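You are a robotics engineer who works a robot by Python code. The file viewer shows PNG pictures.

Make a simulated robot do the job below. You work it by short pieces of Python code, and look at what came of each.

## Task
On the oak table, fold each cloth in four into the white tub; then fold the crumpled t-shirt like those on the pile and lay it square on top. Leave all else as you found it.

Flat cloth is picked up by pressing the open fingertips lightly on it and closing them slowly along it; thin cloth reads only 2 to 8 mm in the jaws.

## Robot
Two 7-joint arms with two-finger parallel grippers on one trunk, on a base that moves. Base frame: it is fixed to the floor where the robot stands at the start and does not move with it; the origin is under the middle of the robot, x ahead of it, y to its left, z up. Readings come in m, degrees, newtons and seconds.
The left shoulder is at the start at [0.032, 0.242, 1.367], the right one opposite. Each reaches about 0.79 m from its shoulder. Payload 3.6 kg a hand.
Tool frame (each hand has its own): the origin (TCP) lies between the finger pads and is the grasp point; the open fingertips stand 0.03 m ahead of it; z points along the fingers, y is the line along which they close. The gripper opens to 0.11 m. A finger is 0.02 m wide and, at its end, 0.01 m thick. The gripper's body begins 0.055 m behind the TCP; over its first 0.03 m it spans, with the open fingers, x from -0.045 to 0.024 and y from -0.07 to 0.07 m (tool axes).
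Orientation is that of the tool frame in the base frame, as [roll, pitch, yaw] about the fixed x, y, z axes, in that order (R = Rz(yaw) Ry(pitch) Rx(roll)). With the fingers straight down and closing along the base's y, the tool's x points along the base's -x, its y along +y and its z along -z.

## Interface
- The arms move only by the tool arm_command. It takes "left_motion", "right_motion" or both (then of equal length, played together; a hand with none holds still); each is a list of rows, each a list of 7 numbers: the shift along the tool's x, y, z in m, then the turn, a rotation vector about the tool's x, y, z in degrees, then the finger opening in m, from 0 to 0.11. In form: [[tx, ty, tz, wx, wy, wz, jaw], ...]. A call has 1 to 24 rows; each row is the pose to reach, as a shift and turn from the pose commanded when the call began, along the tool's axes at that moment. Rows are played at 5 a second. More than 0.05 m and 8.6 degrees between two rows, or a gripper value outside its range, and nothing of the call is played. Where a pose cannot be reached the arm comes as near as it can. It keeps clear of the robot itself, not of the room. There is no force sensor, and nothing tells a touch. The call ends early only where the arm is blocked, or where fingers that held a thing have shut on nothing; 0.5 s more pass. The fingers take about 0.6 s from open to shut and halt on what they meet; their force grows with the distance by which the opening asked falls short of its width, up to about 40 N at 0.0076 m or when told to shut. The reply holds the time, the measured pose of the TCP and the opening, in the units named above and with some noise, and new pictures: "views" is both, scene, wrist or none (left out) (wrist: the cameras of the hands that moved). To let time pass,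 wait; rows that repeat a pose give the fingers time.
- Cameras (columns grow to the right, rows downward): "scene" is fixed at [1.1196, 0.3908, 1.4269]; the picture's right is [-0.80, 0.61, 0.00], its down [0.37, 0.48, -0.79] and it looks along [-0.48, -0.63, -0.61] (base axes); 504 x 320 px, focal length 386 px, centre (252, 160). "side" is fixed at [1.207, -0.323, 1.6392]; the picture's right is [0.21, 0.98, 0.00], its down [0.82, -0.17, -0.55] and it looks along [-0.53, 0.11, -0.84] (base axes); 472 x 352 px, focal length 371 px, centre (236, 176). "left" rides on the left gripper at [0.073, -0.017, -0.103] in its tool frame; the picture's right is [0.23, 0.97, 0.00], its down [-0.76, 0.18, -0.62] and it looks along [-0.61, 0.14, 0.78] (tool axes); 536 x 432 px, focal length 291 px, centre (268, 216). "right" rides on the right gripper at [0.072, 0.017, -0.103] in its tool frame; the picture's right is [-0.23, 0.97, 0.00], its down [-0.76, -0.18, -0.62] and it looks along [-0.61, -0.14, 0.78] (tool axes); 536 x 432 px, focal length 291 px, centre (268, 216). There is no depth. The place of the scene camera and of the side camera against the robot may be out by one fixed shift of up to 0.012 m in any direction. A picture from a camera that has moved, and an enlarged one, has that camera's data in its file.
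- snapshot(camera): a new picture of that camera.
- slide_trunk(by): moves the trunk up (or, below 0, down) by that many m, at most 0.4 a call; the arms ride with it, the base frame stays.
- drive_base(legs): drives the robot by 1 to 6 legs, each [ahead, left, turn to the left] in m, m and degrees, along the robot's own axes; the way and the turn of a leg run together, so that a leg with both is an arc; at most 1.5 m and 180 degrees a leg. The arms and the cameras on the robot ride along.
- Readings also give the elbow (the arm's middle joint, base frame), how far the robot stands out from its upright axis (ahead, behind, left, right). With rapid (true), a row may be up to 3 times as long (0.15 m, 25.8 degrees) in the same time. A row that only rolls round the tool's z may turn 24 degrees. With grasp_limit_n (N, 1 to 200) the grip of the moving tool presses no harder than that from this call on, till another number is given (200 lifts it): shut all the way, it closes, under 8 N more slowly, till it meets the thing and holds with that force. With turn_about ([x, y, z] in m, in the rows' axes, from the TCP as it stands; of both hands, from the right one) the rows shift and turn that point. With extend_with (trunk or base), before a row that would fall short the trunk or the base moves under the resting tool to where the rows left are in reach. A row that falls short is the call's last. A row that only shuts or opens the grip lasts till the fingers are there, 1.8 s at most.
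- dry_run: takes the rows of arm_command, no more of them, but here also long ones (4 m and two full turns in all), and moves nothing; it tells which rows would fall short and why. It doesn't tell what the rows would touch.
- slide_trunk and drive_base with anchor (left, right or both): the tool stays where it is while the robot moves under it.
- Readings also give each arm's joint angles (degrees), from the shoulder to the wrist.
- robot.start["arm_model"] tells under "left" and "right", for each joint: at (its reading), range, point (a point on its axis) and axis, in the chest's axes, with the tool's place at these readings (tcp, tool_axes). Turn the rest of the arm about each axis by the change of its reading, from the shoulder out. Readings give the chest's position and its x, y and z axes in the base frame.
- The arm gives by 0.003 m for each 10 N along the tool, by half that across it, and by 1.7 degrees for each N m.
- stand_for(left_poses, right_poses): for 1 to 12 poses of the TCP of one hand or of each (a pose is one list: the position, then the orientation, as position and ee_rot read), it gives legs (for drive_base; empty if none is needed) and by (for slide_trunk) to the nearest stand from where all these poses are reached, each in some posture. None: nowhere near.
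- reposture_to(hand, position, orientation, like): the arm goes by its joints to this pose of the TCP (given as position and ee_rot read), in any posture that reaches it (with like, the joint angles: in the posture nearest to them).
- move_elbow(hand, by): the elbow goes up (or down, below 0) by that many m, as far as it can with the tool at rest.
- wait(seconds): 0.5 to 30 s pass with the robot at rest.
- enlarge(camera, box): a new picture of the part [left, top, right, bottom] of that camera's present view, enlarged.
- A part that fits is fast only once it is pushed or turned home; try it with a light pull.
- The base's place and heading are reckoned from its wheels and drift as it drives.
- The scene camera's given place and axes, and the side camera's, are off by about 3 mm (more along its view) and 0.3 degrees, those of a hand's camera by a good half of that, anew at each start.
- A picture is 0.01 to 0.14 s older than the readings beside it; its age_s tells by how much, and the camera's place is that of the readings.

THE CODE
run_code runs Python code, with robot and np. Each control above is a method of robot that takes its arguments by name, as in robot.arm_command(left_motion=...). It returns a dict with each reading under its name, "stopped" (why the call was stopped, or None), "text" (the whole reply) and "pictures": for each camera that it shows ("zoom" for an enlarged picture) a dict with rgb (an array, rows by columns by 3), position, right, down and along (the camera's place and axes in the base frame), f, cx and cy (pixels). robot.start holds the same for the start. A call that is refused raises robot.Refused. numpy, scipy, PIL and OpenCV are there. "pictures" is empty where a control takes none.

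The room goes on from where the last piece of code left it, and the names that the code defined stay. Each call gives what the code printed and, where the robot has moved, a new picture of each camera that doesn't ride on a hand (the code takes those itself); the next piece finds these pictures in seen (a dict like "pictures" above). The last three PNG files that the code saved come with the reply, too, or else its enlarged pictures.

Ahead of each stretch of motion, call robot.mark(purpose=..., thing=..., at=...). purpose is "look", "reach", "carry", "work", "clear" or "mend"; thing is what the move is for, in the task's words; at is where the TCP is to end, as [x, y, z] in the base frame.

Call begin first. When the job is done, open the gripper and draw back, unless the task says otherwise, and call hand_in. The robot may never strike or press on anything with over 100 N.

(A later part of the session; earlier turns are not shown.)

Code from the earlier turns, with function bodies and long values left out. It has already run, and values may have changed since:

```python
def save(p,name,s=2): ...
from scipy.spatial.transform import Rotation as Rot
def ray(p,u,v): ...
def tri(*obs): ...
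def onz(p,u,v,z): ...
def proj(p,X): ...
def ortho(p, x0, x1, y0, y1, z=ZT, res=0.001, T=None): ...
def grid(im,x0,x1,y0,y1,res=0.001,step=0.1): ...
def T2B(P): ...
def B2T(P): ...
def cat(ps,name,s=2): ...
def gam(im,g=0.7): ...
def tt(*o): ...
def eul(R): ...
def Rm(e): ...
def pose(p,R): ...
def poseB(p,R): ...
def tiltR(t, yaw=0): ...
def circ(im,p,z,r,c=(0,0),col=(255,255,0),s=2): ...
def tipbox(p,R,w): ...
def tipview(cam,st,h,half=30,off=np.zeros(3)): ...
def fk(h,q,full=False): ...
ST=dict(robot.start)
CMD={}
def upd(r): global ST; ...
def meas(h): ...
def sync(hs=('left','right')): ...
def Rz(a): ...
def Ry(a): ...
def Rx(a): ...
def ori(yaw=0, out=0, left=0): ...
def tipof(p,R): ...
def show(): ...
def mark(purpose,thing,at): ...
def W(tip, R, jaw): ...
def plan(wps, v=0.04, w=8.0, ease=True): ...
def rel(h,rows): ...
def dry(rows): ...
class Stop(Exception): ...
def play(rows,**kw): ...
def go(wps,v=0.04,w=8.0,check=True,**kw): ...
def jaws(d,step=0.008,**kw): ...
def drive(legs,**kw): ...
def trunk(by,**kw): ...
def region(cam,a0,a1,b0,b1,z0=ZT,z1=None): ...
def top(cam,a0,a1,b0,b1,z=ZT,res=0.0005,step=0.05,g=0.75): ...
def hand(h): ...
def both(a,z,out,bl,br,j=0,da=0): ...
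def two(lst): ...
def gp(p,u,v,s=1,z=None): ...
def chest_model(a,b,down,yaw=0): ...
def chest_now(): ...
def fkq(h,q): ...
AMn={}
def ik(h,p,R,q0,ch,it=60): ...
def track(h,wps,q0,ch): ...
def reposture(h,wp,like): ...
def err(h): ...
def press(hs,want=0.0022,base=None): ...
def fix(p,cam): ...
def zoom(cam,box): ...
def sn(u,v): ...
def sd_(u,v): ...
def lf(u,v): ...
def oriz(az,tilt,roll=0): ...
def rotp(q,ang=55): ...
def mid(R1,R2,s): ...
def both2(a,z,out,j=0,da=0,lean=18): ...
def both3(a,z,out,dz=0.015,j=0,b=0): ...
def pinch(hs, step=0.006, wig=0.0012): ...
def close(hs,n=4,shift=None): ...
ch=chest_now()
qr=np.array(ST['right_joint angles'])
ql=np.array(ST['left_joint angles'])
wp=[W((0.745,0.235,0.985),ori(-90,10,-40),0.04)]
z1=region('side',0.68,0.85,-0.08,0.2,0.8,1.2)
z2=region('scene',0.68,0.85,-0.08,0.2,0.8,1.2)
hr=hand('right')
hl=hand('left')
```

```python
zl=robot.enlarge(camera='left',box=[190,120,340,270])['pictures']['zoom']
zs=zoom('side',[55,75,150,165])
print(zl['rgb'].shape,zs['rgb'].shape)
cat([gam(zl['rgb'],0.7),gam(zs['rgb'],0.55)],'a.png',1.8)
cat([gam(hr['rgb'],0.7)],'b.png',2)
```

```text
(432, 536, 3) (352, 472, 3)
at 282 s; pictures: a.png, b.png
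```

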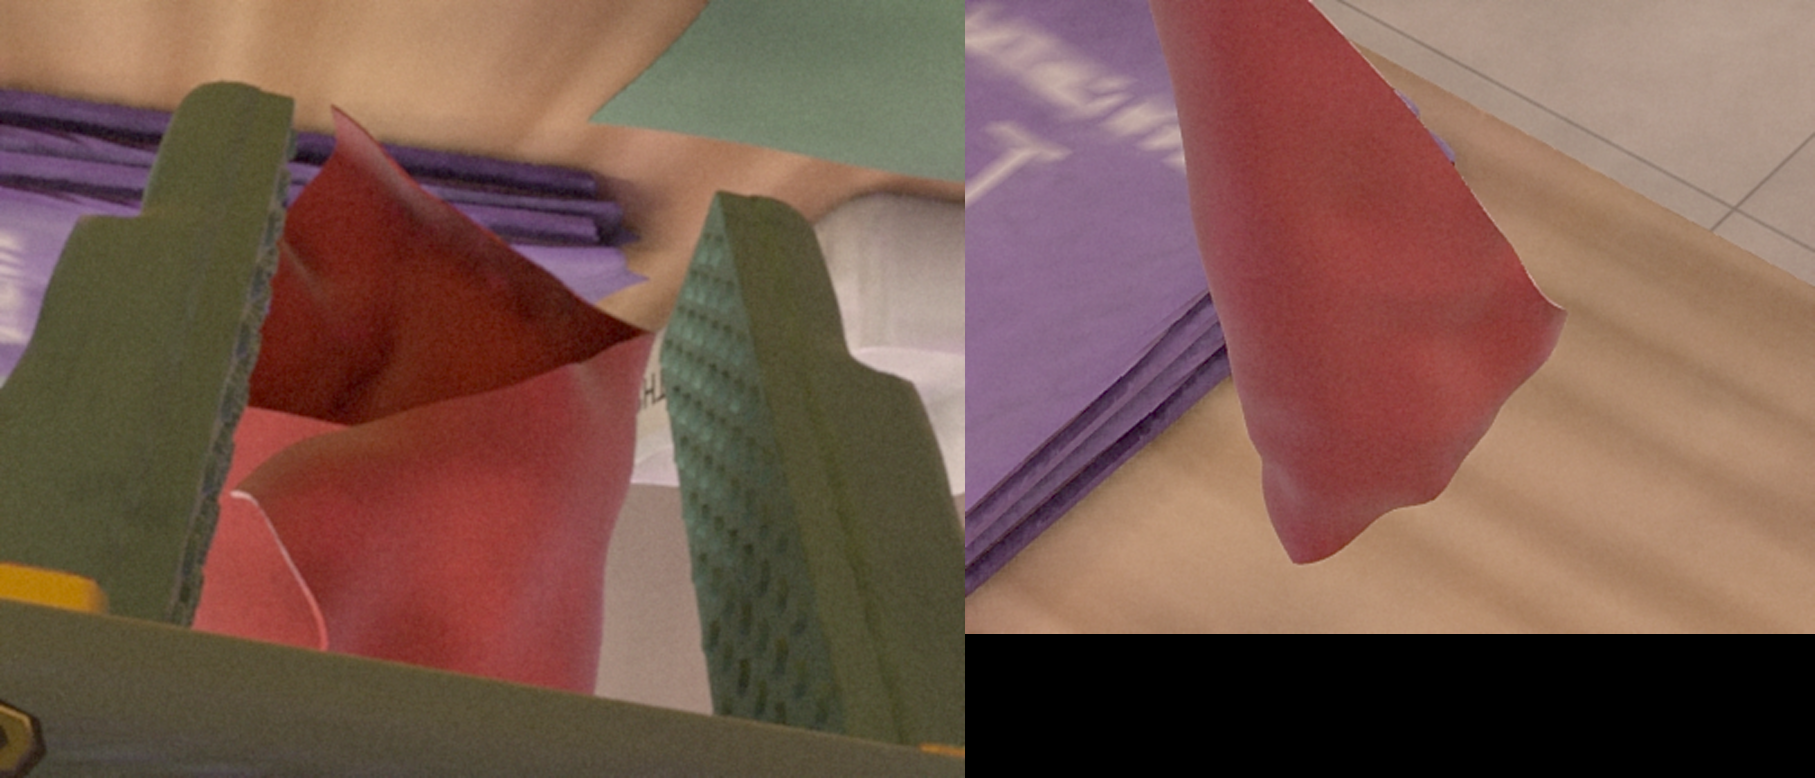

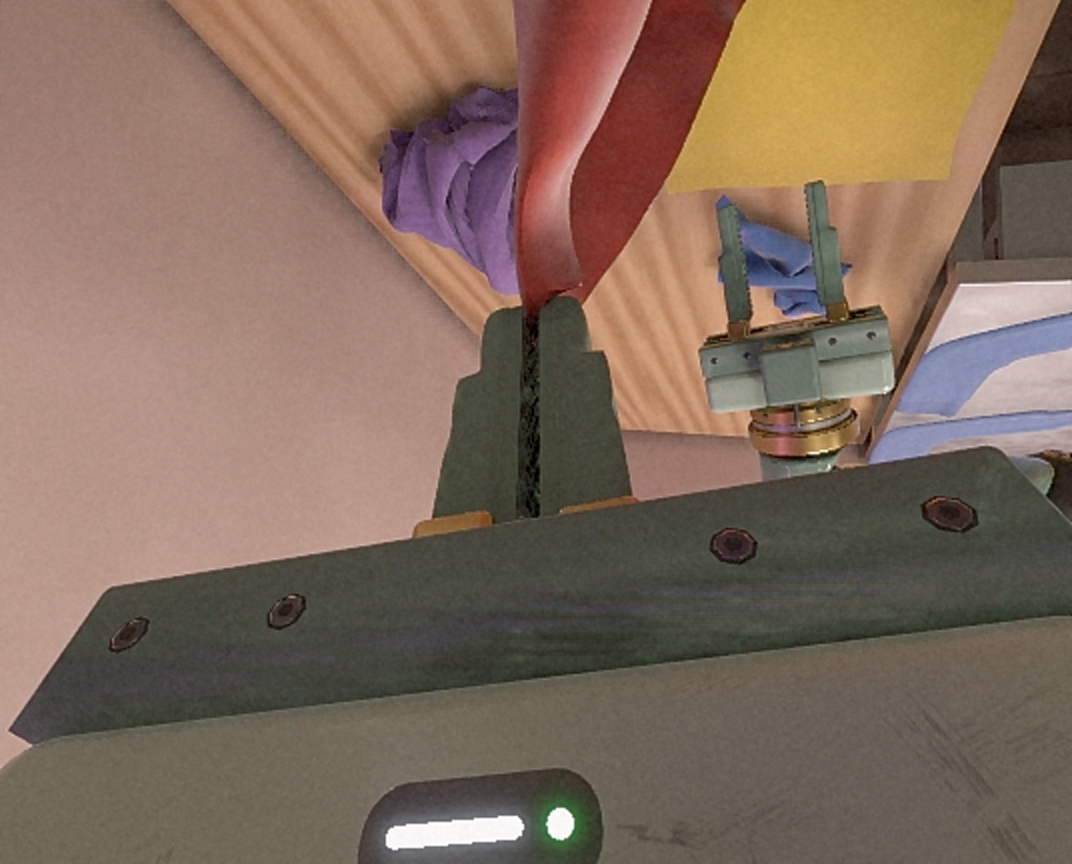

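```python
s=1.8
C=tt((zl,232/s,493/s),(zs,(1565-965)/s,311/s));print('corner',C)
print('fold pt',tt((zl,650/s,332/s),(zs,(1302-965)/s,562/s)))
# match curves: for points on zs outline find best point on zl outline
def matchcurve(pA,ptsA,pB,ptsB,s=1):
    B=np.array(ptsB,float);Bd=np.vstack([np.linspace(B[i],B[i+1],20) for i in range(len(B)-1)])
    for u,v in ptsA:
        r=[tt((pA,u/s,v/s),(pB,x/s,y/s)) for x,y in Bd]
        i=int(np.argmin([np.max(e) for _,e in r]));print((u,v),np.round(Bd[i]),r[i])
print('lower edge');matchcurve(zs,[(585,355),(540,405),(475,495),(410,517)],zl,[(232,493),(290,452),(350,427),(450,402),(560,368),(650,332)],s)
print('upper edge');matchcurve(zs,[(570,285),(545,245),(500,180)],zl,[(232,493),(255,497),(290,560),(320,620),(327,650)],s)
```

```text
corner (array([0.7355, 0.0764, 0.9821]), array([0.0014, 0.0014]))
fold pt (array([0.8402, 0.0364, 0.9283]), array([0.0028, 0.0028]))
lower edge
(585, 355) [284. 456.] (array([0.7465, 0.0773, 0.9733]), array([0., 0.]))
(540, 405) [376. 420.] (array([0.7662, 0.0717, 0.9631]), array([0.0002, 0.0002]))
(475, 495) [531. 377.] (array([0.8006, 0.07  , 0.9502]), array([0.0002, 0.0002]))
(410, 517) [565. 366.] (array([0.8153, 0.0509, 0.9412]), array([0.0002, 0.0002]))
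upper edge
(570, 285) [327. 648.] (array([0.7518, 0.0883, 1.0143]), array([0.0033, 0.0033]))
(545, 245) [327. 650.] (array([0.7502, 0.0753, 1.0166]), array([0.0083, 0.0083]))
(500, 180) [327. 648.] (array([0.7478, 0.0524, 1.0197]), array([0.0164, 0.0164]))
at 282 s; pictures: none, as the robot has not moved
```

```python
ql=np.array(ST['left_joint angles'])
Rg=oriz(-22,62,0);f=Rg[:,2];tg=np.array([0.758,0.079,0.984])
wp=[W((0.705,0.17,1.0),mid(CMD['left'][1],Rg,0.6),0.042),W(tg-0.052*f,Rg,0.042)]
track('left',wp+[W(tg,Rg,0.04)],ql,ch)
mark('reach','red cloth: hanging side corner',tg-0.03*f)
go({'left':wp},v=0.03);show()
hl=hand('left');zs=zoom('side',[65,75,185,165])
cat([gam(hl['rgb'],0.7),gam(zs['rgb'],0.55)],'a.png',1.8)
```

```text
[0.705 0.17  1.   ] [ 36.  33. -48. 132.  49. -81.  43.] err 0.000 elb [0.46 0.53 1.01]
   [0.715 0.096 1.008] [ 29.   8. -55. 124.  16. -97.  68.] err 0.000 elb [0.45 0.4  0.96]
   [0.758 0.079 0.984] [ 34.   7. -56. 112.  14. -87.  67.] err 0.000 elb [0.47 0.39 0.97]
left tip [0.7151 0.0962 1.0088] err mm [-0.3  0.1  0.3] z [ 0.82 -0.33 -0.47] w 0.0399 q [ 27.   6. -53. 124.  14. -95.  64.] elb [0.44 0.39 0.95]
right tip [0.7789 0.0409 1.1853] err mm [-1.2  0.9  0.3] z [ 0.34  0.47 -0.81] w 0.0023 q [105.  42. -79. 102. 120. -83.   1.] elb [ 0.55 -0.29  1.28]
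base [0.2457 0.1416] -0.7999999999999972 chest [0.2847 0.14   1.24  ] pitch 6.0 trunk [-0.353, 0.411] t 283.8
at 284 s; pictures: scene, side, a.png
```

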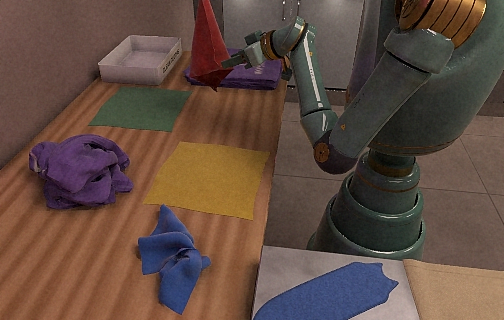

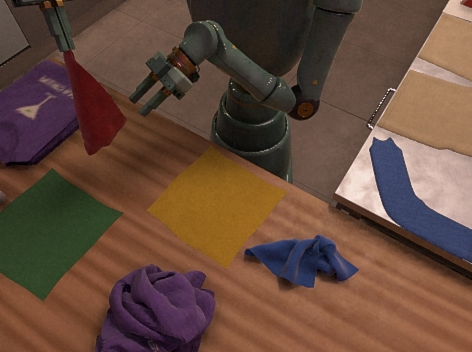

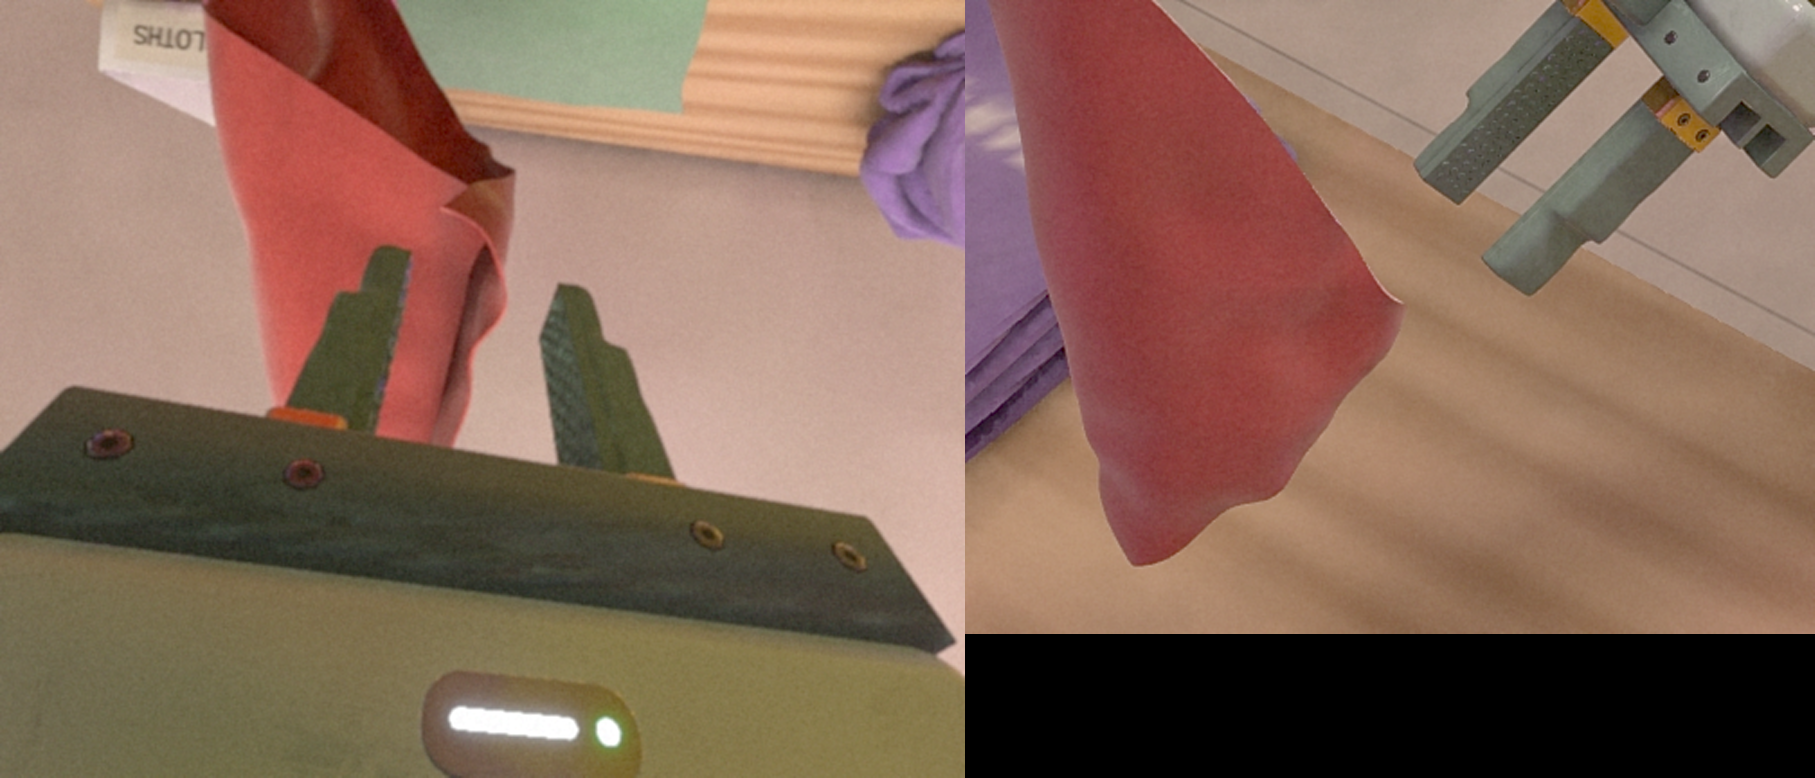

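```python
s=1.8
def intool(h,X):
    p,R=meas(h);return np.round(R.T@(np.array(X)-tipof(p,R)),4)
C2=tt((hl,441/s,208/s),(zl,232/s,493/s));print(C2,intool('left',C2[0]))
C3=tt((hl,441/s,208/s),(zs,(1403-965)/s,304/s));print(C3,intool('left',C3[0]))
zc=zoom('scene',[175,10,285,100])
cat([gam(zc['rgb'],0.55)],'a.png',1.8)
print('other corner');print(tt((hl,205/s,13/s),(zl,250/s,407/s)))
```

```text
(array([0.7374, 0.0696, 0.9803]), array([0.0003, 0.0003])) [ 0.011  -0.0162  0.0404]
(array([0.7319, 0.0717, 0.9814]), array([0., 0.])) [ 0.0128 -0.0163  0.0347]
other corner
(array([ 0.7533, -0.0494,  0.9269]), array([0.0059, 0.0059]))
at 284 s; pictures: a.png
```

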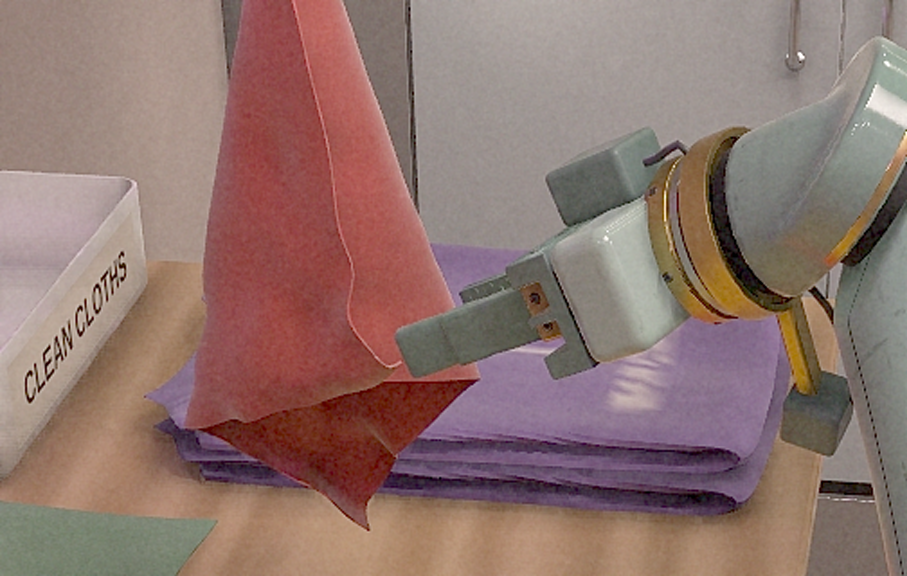

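```python
p,R=CMD['left'];t0=tipof(p,R)
t1=t0+R@np.array([0.001,-0.010,0.025]);t2=t0+R@np.array([0.001,-0.007,0.060])
go({'left':[W(t1,R,0.052),W(t2,R,0.048)]},v=0.02)
close(['left'],5)
hl=hand('left');zc=zoom('scene',[175,10,285,100])
cat([gam(hl['rgb'],0.7),gam(zc['rgb'],0.55)],'a.png',1.8)
```

```text
closed {'left': 0.0023} 297.0
at 297 s; pictures: scene, side, a.png
```

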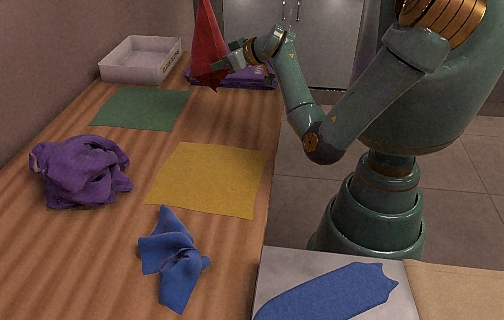

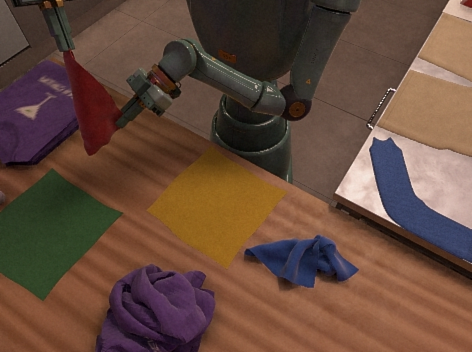

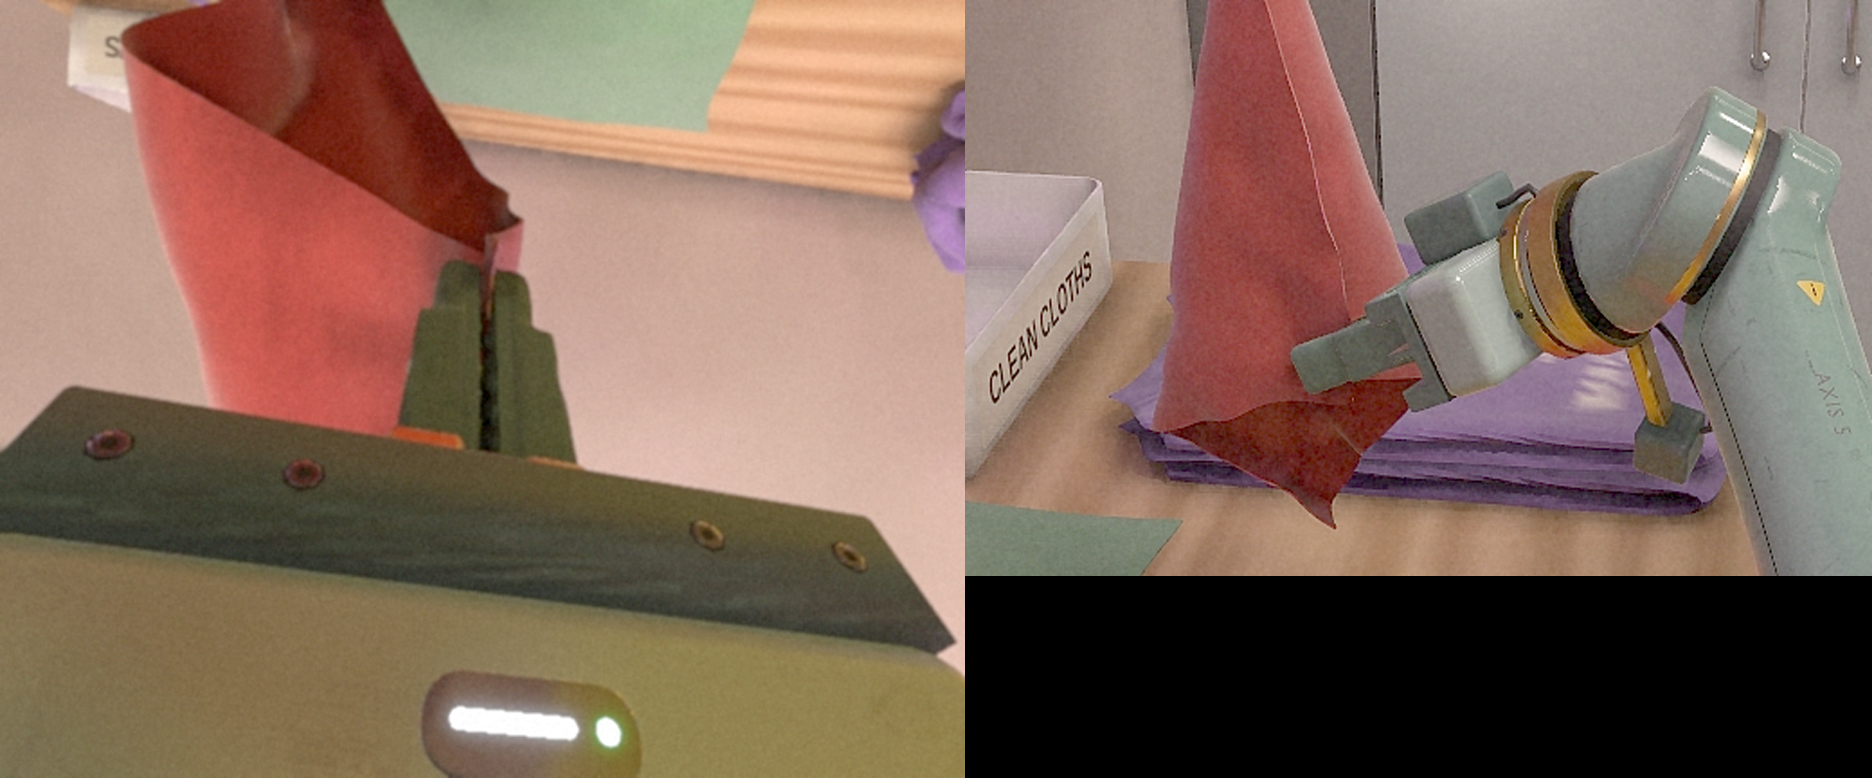

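```python
tl=tipof(*CMD['left']);tr=tipof(*CMD['right']);print(tl,tr,np.linalg.norm(tl-tr))
m0=(tl+tr)/2;d0=tr-tl;L0=np.linalg.norm(d0);m1=np.array([0.735,0.012,1.065]);d1=np.array([0,-1.,0]);L1=0.212
RL0=CMD['left'][1];RR0=CMD['right'][1];RL1=ori(-90,25,-5);RR1=ori(90,25,35)
rv=np.cross(d0/L0,d1);ang=np.arccos(d0@d1/L0);rv*=ang/np.linalg.norm(rv)
lst=[]
for s_ in (0.25,0.5,0.75,1):
    d=Rot.from_rotvec(rv*s_).apply(d0/L0)*(L0+(L1-L0)*s_-0.008*np.sin(np.pi*s_));m=m0+(m1-m0)*s_+np.array([0.015,0,0])*np.sin(np.pi*s_)
    lst.append((W(m-d/2,mid(RL0,RL1,s_),0),W(m+d/2,mid(RR0,RR1,s_),0)))
ql=np.array(ST['left_joint angles']);qr=np.array(ST['right_joint angles'])
track('left',[x[0] for x in lst],ql,ch);track('right',[x[1] for x in lst],qr,ch)
mark('work','red cloth: spread it between the hands',m1+np.array([0,0.106,0.03]))
go(two(lst),v=0.03);show()
z1=region('side',0.68,0.85,-0.14,0.16,0.8,1.1);z2=region('scene',0.68,0.85,-0.14,0.16,0.8,1.1)
cat([gam(z1['rgb'],0.6),gam(z2['rgb'],0.7)],'a.png',1.8)
hr=hand('right');hl=hand('left')
cat([gam(hr['rgb'],0.7),gam(hl['rgb'],0.7)],'b.png',1.5)
```

```text
[0.7615 0.07   0.9794] [0.78  0.04  1.185] 0.20864374590892062
   [0.764 0.093 0.989] [ 39.   8. -52. 112.  33. -96.  49.] err 0.000 elb [0.49 0.4  0.99]
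   [0.762 0.11  1.008] [  47.    8.  -49.  112.   54. -113.   40.] err 0.000 elb [0.53 0.4  1.01]
   [0.751 0.119 1.034] [  55.    5.  -48.  109.   75. -135.   38.] err 0.000 elb [0.56 0.38 1.04]
   [0.735 0.118 1.065] [  67.    3.  -54.  104.  105. -158.   49.] err 0.000 elb [0.59 0.37 1.1 ]
   [ 0.78  -0.005  1.167] [101.  49. -77. 104. 119. -81.  -5.] err 0.000 elb [ 0.52 -0.32  1.26]
   [ 0.774 -0.043  1.14 ] [ 96.  57. -76. 108. 117. -76. -11.] err 0.000 elb [ 0.49 -0.35  1.24]
   [ 0.758 -0.074  1.105] [ 89.  65. -75. 113. 113. -69. -17.] err 0.000 elb [ 0.45 -0.37  1.23]
   [ 0.735 -0.094  1.065] [ 82.  72. -76. 118. 108. -60. -23.] err 0.000 elb [ 0.42 -0.39  1.21]
left tip [0.7349 0.1177 1.0654] err mm [-0.2 -0.4  0.3] z [ 0.43 -0.07 -0.9 ] w 0.0023 q [  74.    7.  -62.  104.  102. -144.   44.] elb [0.6  0.39 1.13]
right tip [ 0.7332 -0.0927  1.0656] err mm [-1.7  1.2  0.6] z [ 0.42  0.52 -0.74] w 0.0023 q [ 84.  72. -78. 119. 108. -59. -22.] elb [ 0.42 -0.39  1.22]
base [0.2458 0.1416] -0.7999999999999972 chest [0.2848 0.1398 1.2396] pitch 6.0 trunk [-0.353, 0.411] t 299.9
at 301 s; pictures: scene, side, a.png, b.png
```

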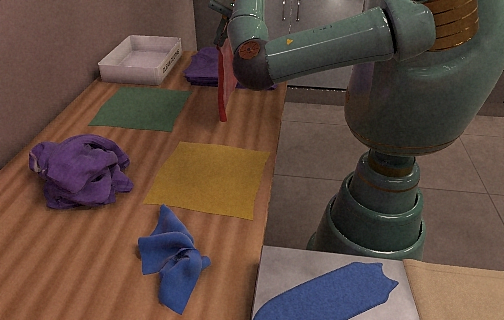

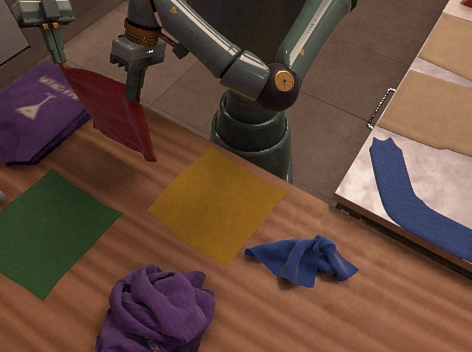

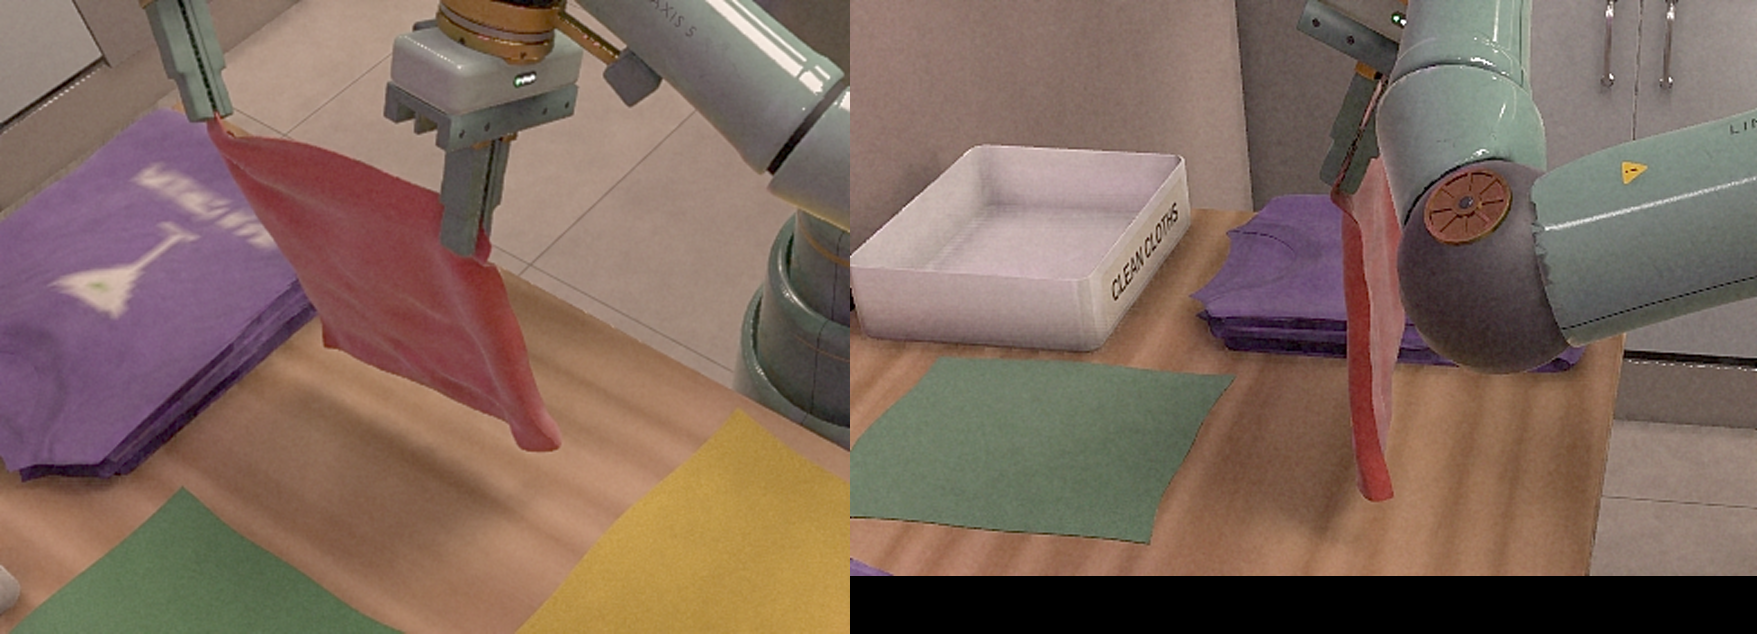

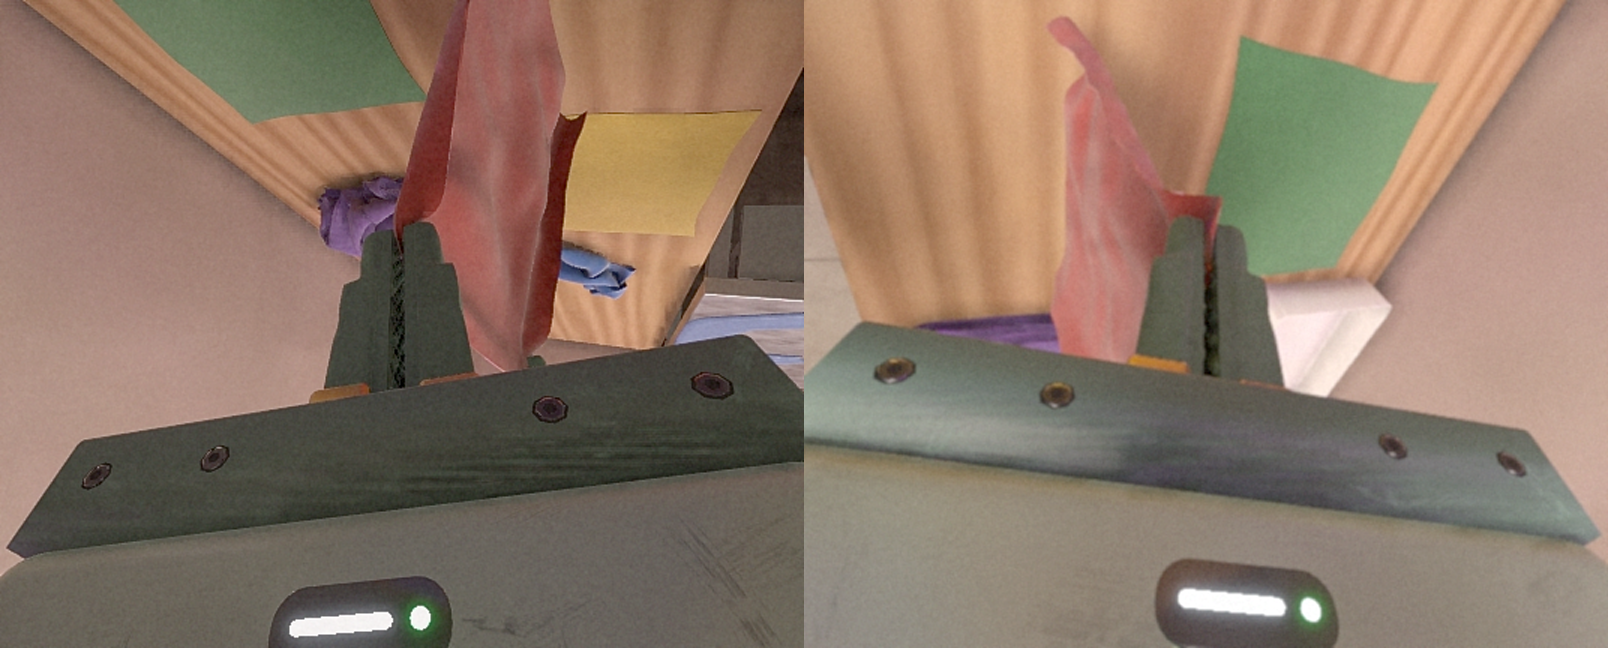

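```python
s=1.8
print('BL crease',tt((z1,558/s,447/s),(z2,543/s,497/s)),tt((z1,558/s,447/s),(hr,566/1.5,120/1.5)))
print('BL corner',tt((z1,521/s,447/s),(z2,515/s,498/s)),tt((z1,521/s,447/s),(hr,586/1.5,113/1.5)))
print('BR',tt((z1,325/s,347/s),(hl,(1050-804)/1.5,25/1.5)),tt((z1,325/s,347/s),(hl,(1063-804)/1.5,17/1.5)))
za=zoom('side',[125,130,170,170]);zb=zoom('side',[45,50,90,90])
cat([gam(za['rgb'],0.6),gam(zb['rgb'],0.6)],'a.png',1.5)
```

```text
BL crease (array([0.7064, 0.117 , 0.8388]), array([0.0039, 0.0039])) (array([0.7215, 0.1266, 0.851 ]), array([0.0058, 0.0058]))
BL corner (array([0.7252, 0.0952, 0.8302]), array([0.0044, 0.0044])) (array([0.7199, 0.1078, 0.853 ]), array([0.0115, 0.0115]))
BR (array([0.7549, 0.1038, 0.9892]), array([0.0787, 0.0787])) (array([0.7579, 0.1083, 0.9942]), array([0.0782, 0.0782]))
at 303 s; pictures: a.png
```

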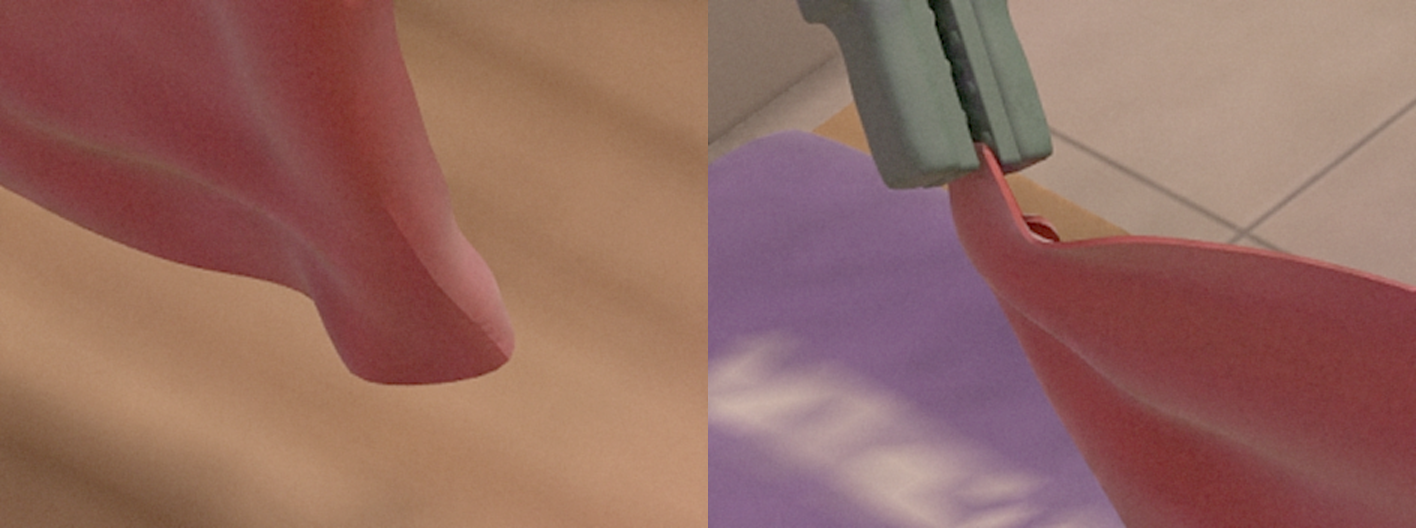

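```python
import itertools
def handpts(h,w):
    sy=-1 if h=='left' else 1
    P=[]
    def box(x,y,z):
        for a in np.linspace(x[0],x[1],3):
            for b in np.linspace(y[0],y[1],3):
                for c in z: P.append((a,b,c))
    box((-0.045,0.024),(-0.07,0.07),(-0.055,-0.085));box((-0.045,0.03),(-0.05,0.05),(-0.085,-0.14))
    box((0.065,0.105),(sy*0.017-0.022,sy*0.017+0.022),(-0.09,-0.135));box((-0.075,-0.045),(-0.025,0.025),(-0.085,-0.135))
    box((-0.045,0.045),(-0.045,0.045),(-0.16,-0.23))
    return np.array(P)
OBS={'table':((0.562,-0.46,0.76),(1.262,1.3,0.80)),'pile':((0.585,-0.45,0.8),(0.945,-0.16,0.834)),'wall':((1.265,-2,0),(1.5,2,3)),
 'tubN':((1.0,-0.44,0.8),(1.014,-0.135,0.87)),'tubF':((1.215,-0.44,0.8),(1.23,-0.135,0.87)),'tubL':((1.0,-0.147,0.8),(1.23,-0.133,0.87)),'tubR':((1.0,-0.442,0.8),(1.23,-0.428,0.87)),
 'steel':((-0.5,0.55,0.7),(0.56,1.3,0.86)),'shirt':((0.89,0.24,0.8),(1.17,0.49,0.9))}
def clearance(rows,thr=0.02,skip=()):
    out={}
    for h in rows:
        for i,(p,R,j) in enumerate(rows[h]):
            X=handpts(h,j)@R.T+p
            for k,(lo,hi) in OBS.items():
                if k in skip: continue
                d=np.maximum(np.array(lo)-X,X-np.array(hi));dd=np.where((d<0).all(1),d.max(1),np.linalg.norm(np.maximum(d,0),axis=1)).min()
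                if dd<thr and dd<out.get((h,k),(9,))[0]: out[(h,k)]=(round(float(dd),3),i)
    if len(rows)==2:
        for i in range(len(rows['left'])):
            A=handpts('left',0)@rows['left'][i][1].T+rows['left'][i][0];B=handpts('right',0)@rows['right'][i][1].T+rows['right'][i][0]
            dd=np.linalg.norm(A[:,None]-B[None],axis=2).min()
            if dd<0.035 and dd<out.get('hands',(9,))[0]: out['hands']=(round(float(dd),3),i)
    return out
def go(wps,v=0.04,w=8.0,check=True,skip=(),**kw):
    rows=plan(wps,v,w)
    c=clearance(rows,skip=skip)
    if c: print('clearance',c)
    if check:
        if any(x[0]<0.003 for x in c.values()): raise Stop('clearance')
        t=dry(rows)
        if 'every row is in reach' not in t: print(t);raise Stop('dry run')
    return play(rows,**kw)
def pair(a,z,bc,D,tilt,ll=-5,lr=20,j=0,dzr=0,dar=0):
    return (W((a,bc+D/2,z),ori(-90,tilt,ll),j),W((a+dar,bc-D/2,z+dzr),ori(90,tilt,lr),j))
lst=[pair(0.69,1.05,0.010,0.222,28,-8,28),pair(0.69,1.025,0.010,0.222,28,-8,25),pair(0.715,1.0,0.01,0.222,25,-8,22),pair(0.755,0.967,0.01,0.222,20,-8,20),pair(0.805,0.915,0.01,0.222,12,-8,20),pair(0.85,0.862,0.01,0.222,8,-8,20)]
mark('work','red cloth: lay the lower half down for the first fold',(0.85,0.12,0.89))
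go(two(lst),v=0.022);show()
z1=region('side',0.62,0.9,-0.14,0.16,0.8,0.9);z2=region('scene',0.62,0.9,-0.14,0.16,0.8,0.9)
cat([gam(z1['rgb'],0.6),gam(z2['rgb'],0.7)],'a.png',1.8)
hr=hand('right');hl=hand('left')
cat([gam(hr['rgb'],0.7),gam(hl['rgb'],0.7)],'b.png',1.5)
```

```text
left tip [0.85   0.121  0.8617] err mm [ 0.1 -0.  -0.3] z [ 0.14 -0.13 -0.98] w 0.0023 q [ 67.  -6. -57.  41.  74. -93. -22.] elb [0.59 0.32 1.1 ]
right tip [ 0.8496 -0.1006  0.8628] err mm [-0.4  0.3  0.8] z [ 0.14  0.34 -0.93] w 0.002 q [ 74.  35. -82.  59. 114. -73. -51.] elb [ 0.55 -0.26  1.14]
base [0.2457 0.1416] -0.7999999999999972 chest [0.285  0.1401 1.239 ] pitch 6.0 trunk [-0.353, 0.411] t 307.8
at 308 s; pictures: scene, side, a.png, b.png
```

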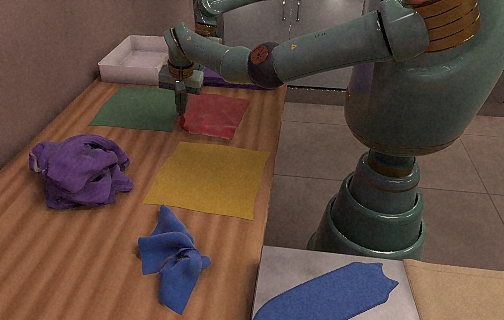

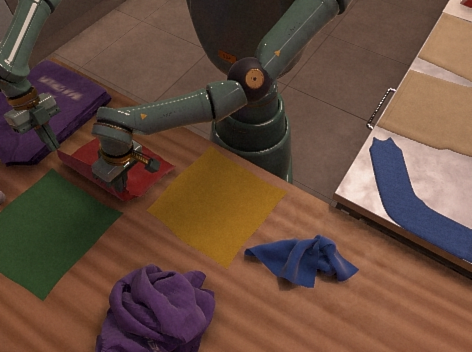

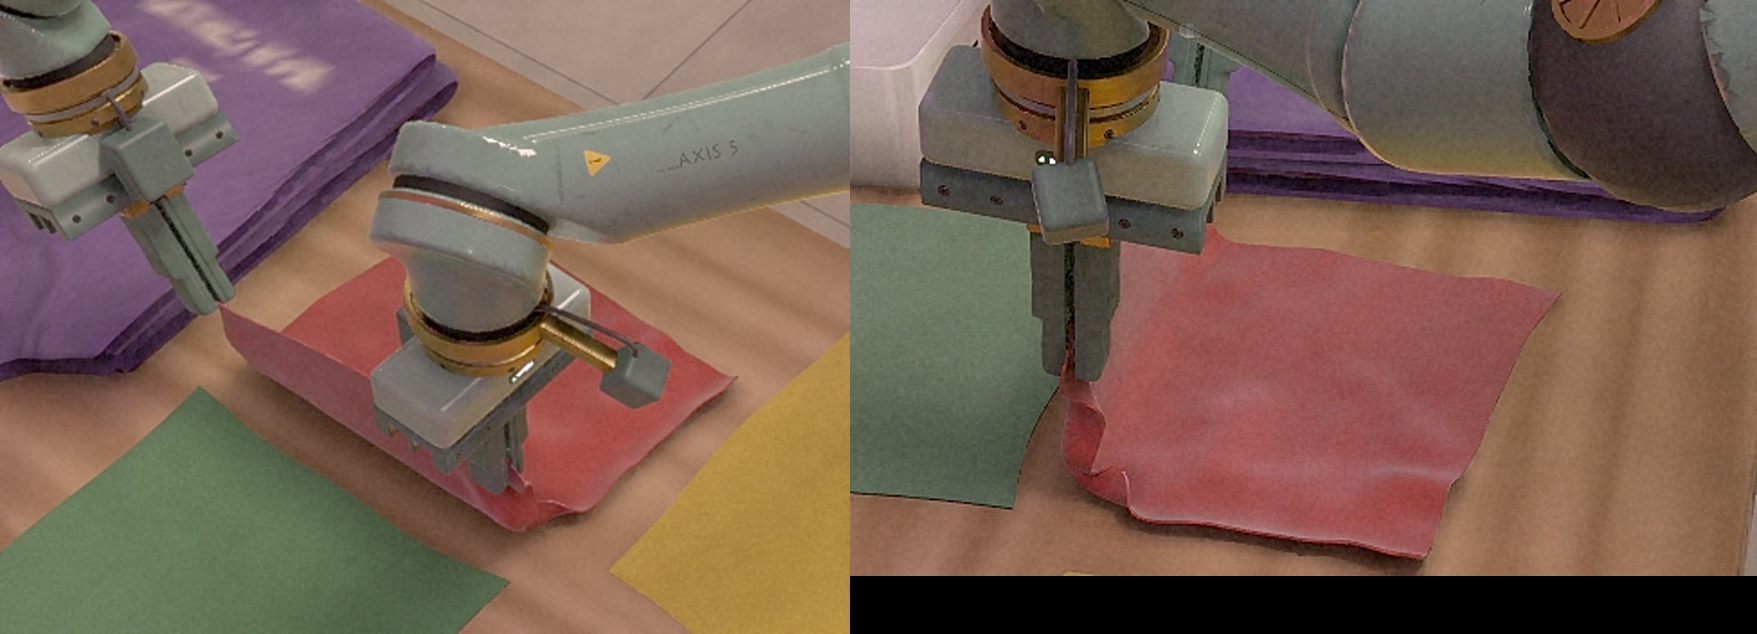

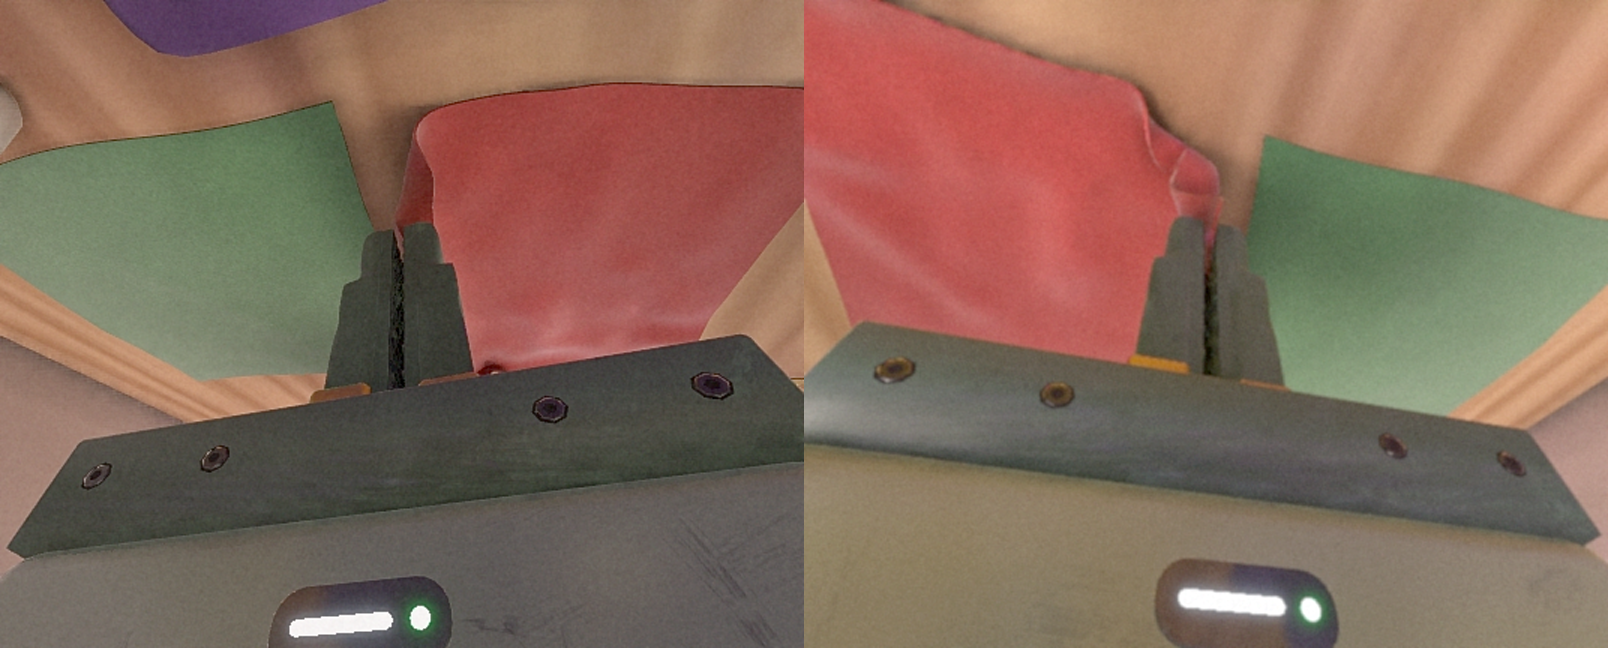

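```python
s=1.8
print('near-left',gp(z1,738,377,s,0.803),gp(z2,1427-850,553,s,0.803),tt((z1,738/s,377/s),(z2,(1427-850)/s,553/s)))
print('near-right',gp(z2,1561-850,293,s,0.802))
print('green corner',gp(z1,200,386,s),gp(hr,332,101,1.5),gp(hl,1266-804,136,1.5))
print('right edge by hand cam',gp(hr,620,84,1.5),gp(hr,800,88,1.5))
cat([top('scene',0.6,0.9,-0.17,0.2),top('side',0.6,0.9,-0.17,0.2)],'a.png',1)
```

```text
near-left [0.6919 0.1569 0.803 ] [0.6955 0.1492 0.803 ] (array([0.6941, 0.1596, 0.8094]), array([0.0009, 0.0009]))
near-right [ 0.6703 -0.0814  0.802 ]
green corner [ 0.8817 -0.1247  0.8   ] [ 0.8753 -0.1226  0.8   ] [0.8778 0.1397 0.8   ]
right edge by hand cam [ 0.7689 -0.1042  0.8   ] [ 0.7067 -0.0878  0.8   ]
at 308 s; pictures: a.png
```

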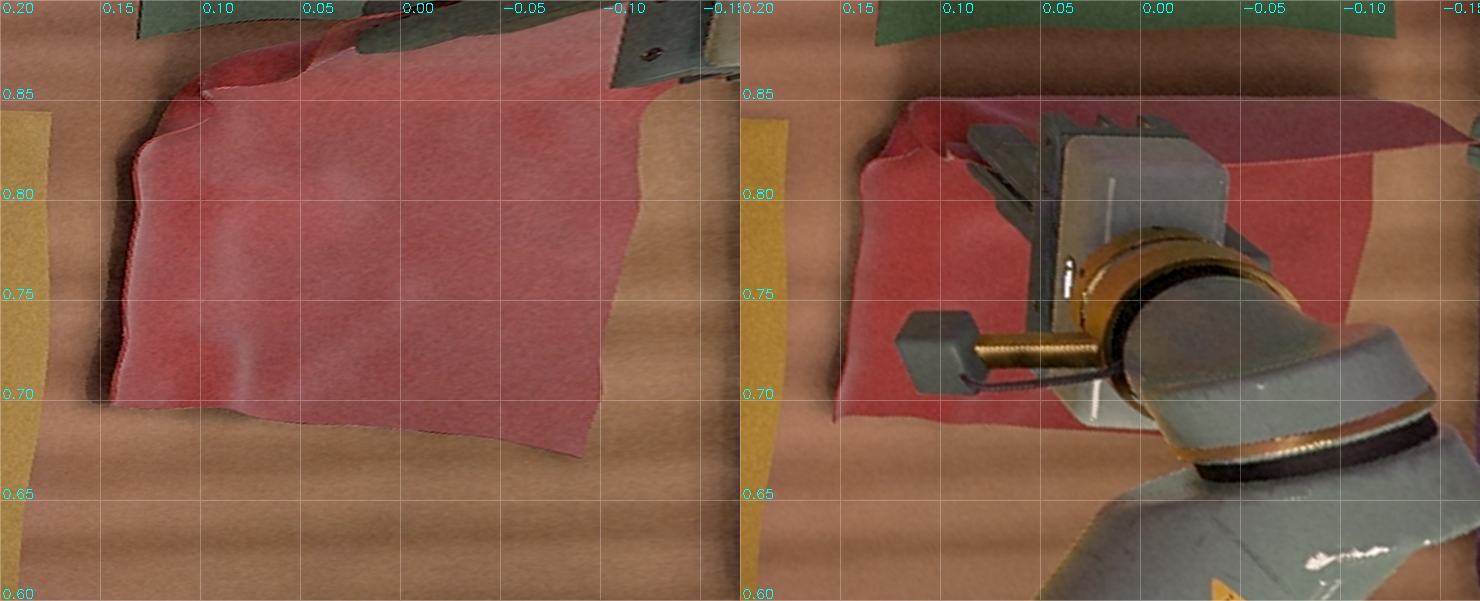

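```python
def pr(l,r,tilt,ll=-8,lr=15,j=0,yaw=0):
    return (W(l,Rz(yaw)@ori(-90,tilt,ll),j),W(r,Rz(yaw)@ori(90,tilt,lr),j))
lst=[pr((0.825,0.124,0.862),(0.82,-0.098,0.862),22,lr=20,yaw=-1),pr((0.785,0.131,0.856),(0.772,-0.091,0.856),36,lr=18,yaw=-3),pr((0.748,0.138,0.846),(0.727,-0.083,0.846),45,yaw=-5),pr((0.720,0.142,0.832),(0.692,-0.079,0.830),50,yaw=-6)]
mark('work','red cloth: first fold',(0.70,0.142,0.85))
go(two(lst),v=0.018);show()
def look(a0,a1,b0,b1,z1_=0.86,hands=True,s=1.8):
    global z1,z2,hr,hl
    z1=region('side',a0,a1,b0,b1,0.8,z1_);z2=region('scene',a0,a1,b0,b1,0.8,z1_)
    cat([gam(z1['rgb'],0.6),gam(z2['rgb'],0.7)],'a.png',s)
    if hands:
        hr=hand('right');hl=hand('left')
        cat([gam(hr['rgb'],0.7),gam(hl['rgb'],0.7)],'b.png',1.5)
look(0.64,0.86,-0.13,0.18)
```

```text
left tip [0.7194 0.1423 0.8315] err mm [-0.6  0.1 -0.5] z [ 0.75 -0.16 -0.64] w 0.0023 q [ 37.  20. -76. 105.  13. -87.  17.] elb [0.47 0.46 0.98]
right tip [ 0.6918 -0.0784  0.8308] err mm [-0.3  0.7  0.7] z [ 0.78  0.08 -0.62] w 0.002 q [ 37.  55. -80. 121.   5. -70.  34.] elb [ 0.4  -0.34  1.06]
base [0.2458 0.1416] -0.7999999999999972 chest [0.2854 0.1401 1.2381] pitch 6.1 trunk [-0.353, 0.411] t 310.9
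at 311 s; pictures: scene, side, a.png, b.png
```

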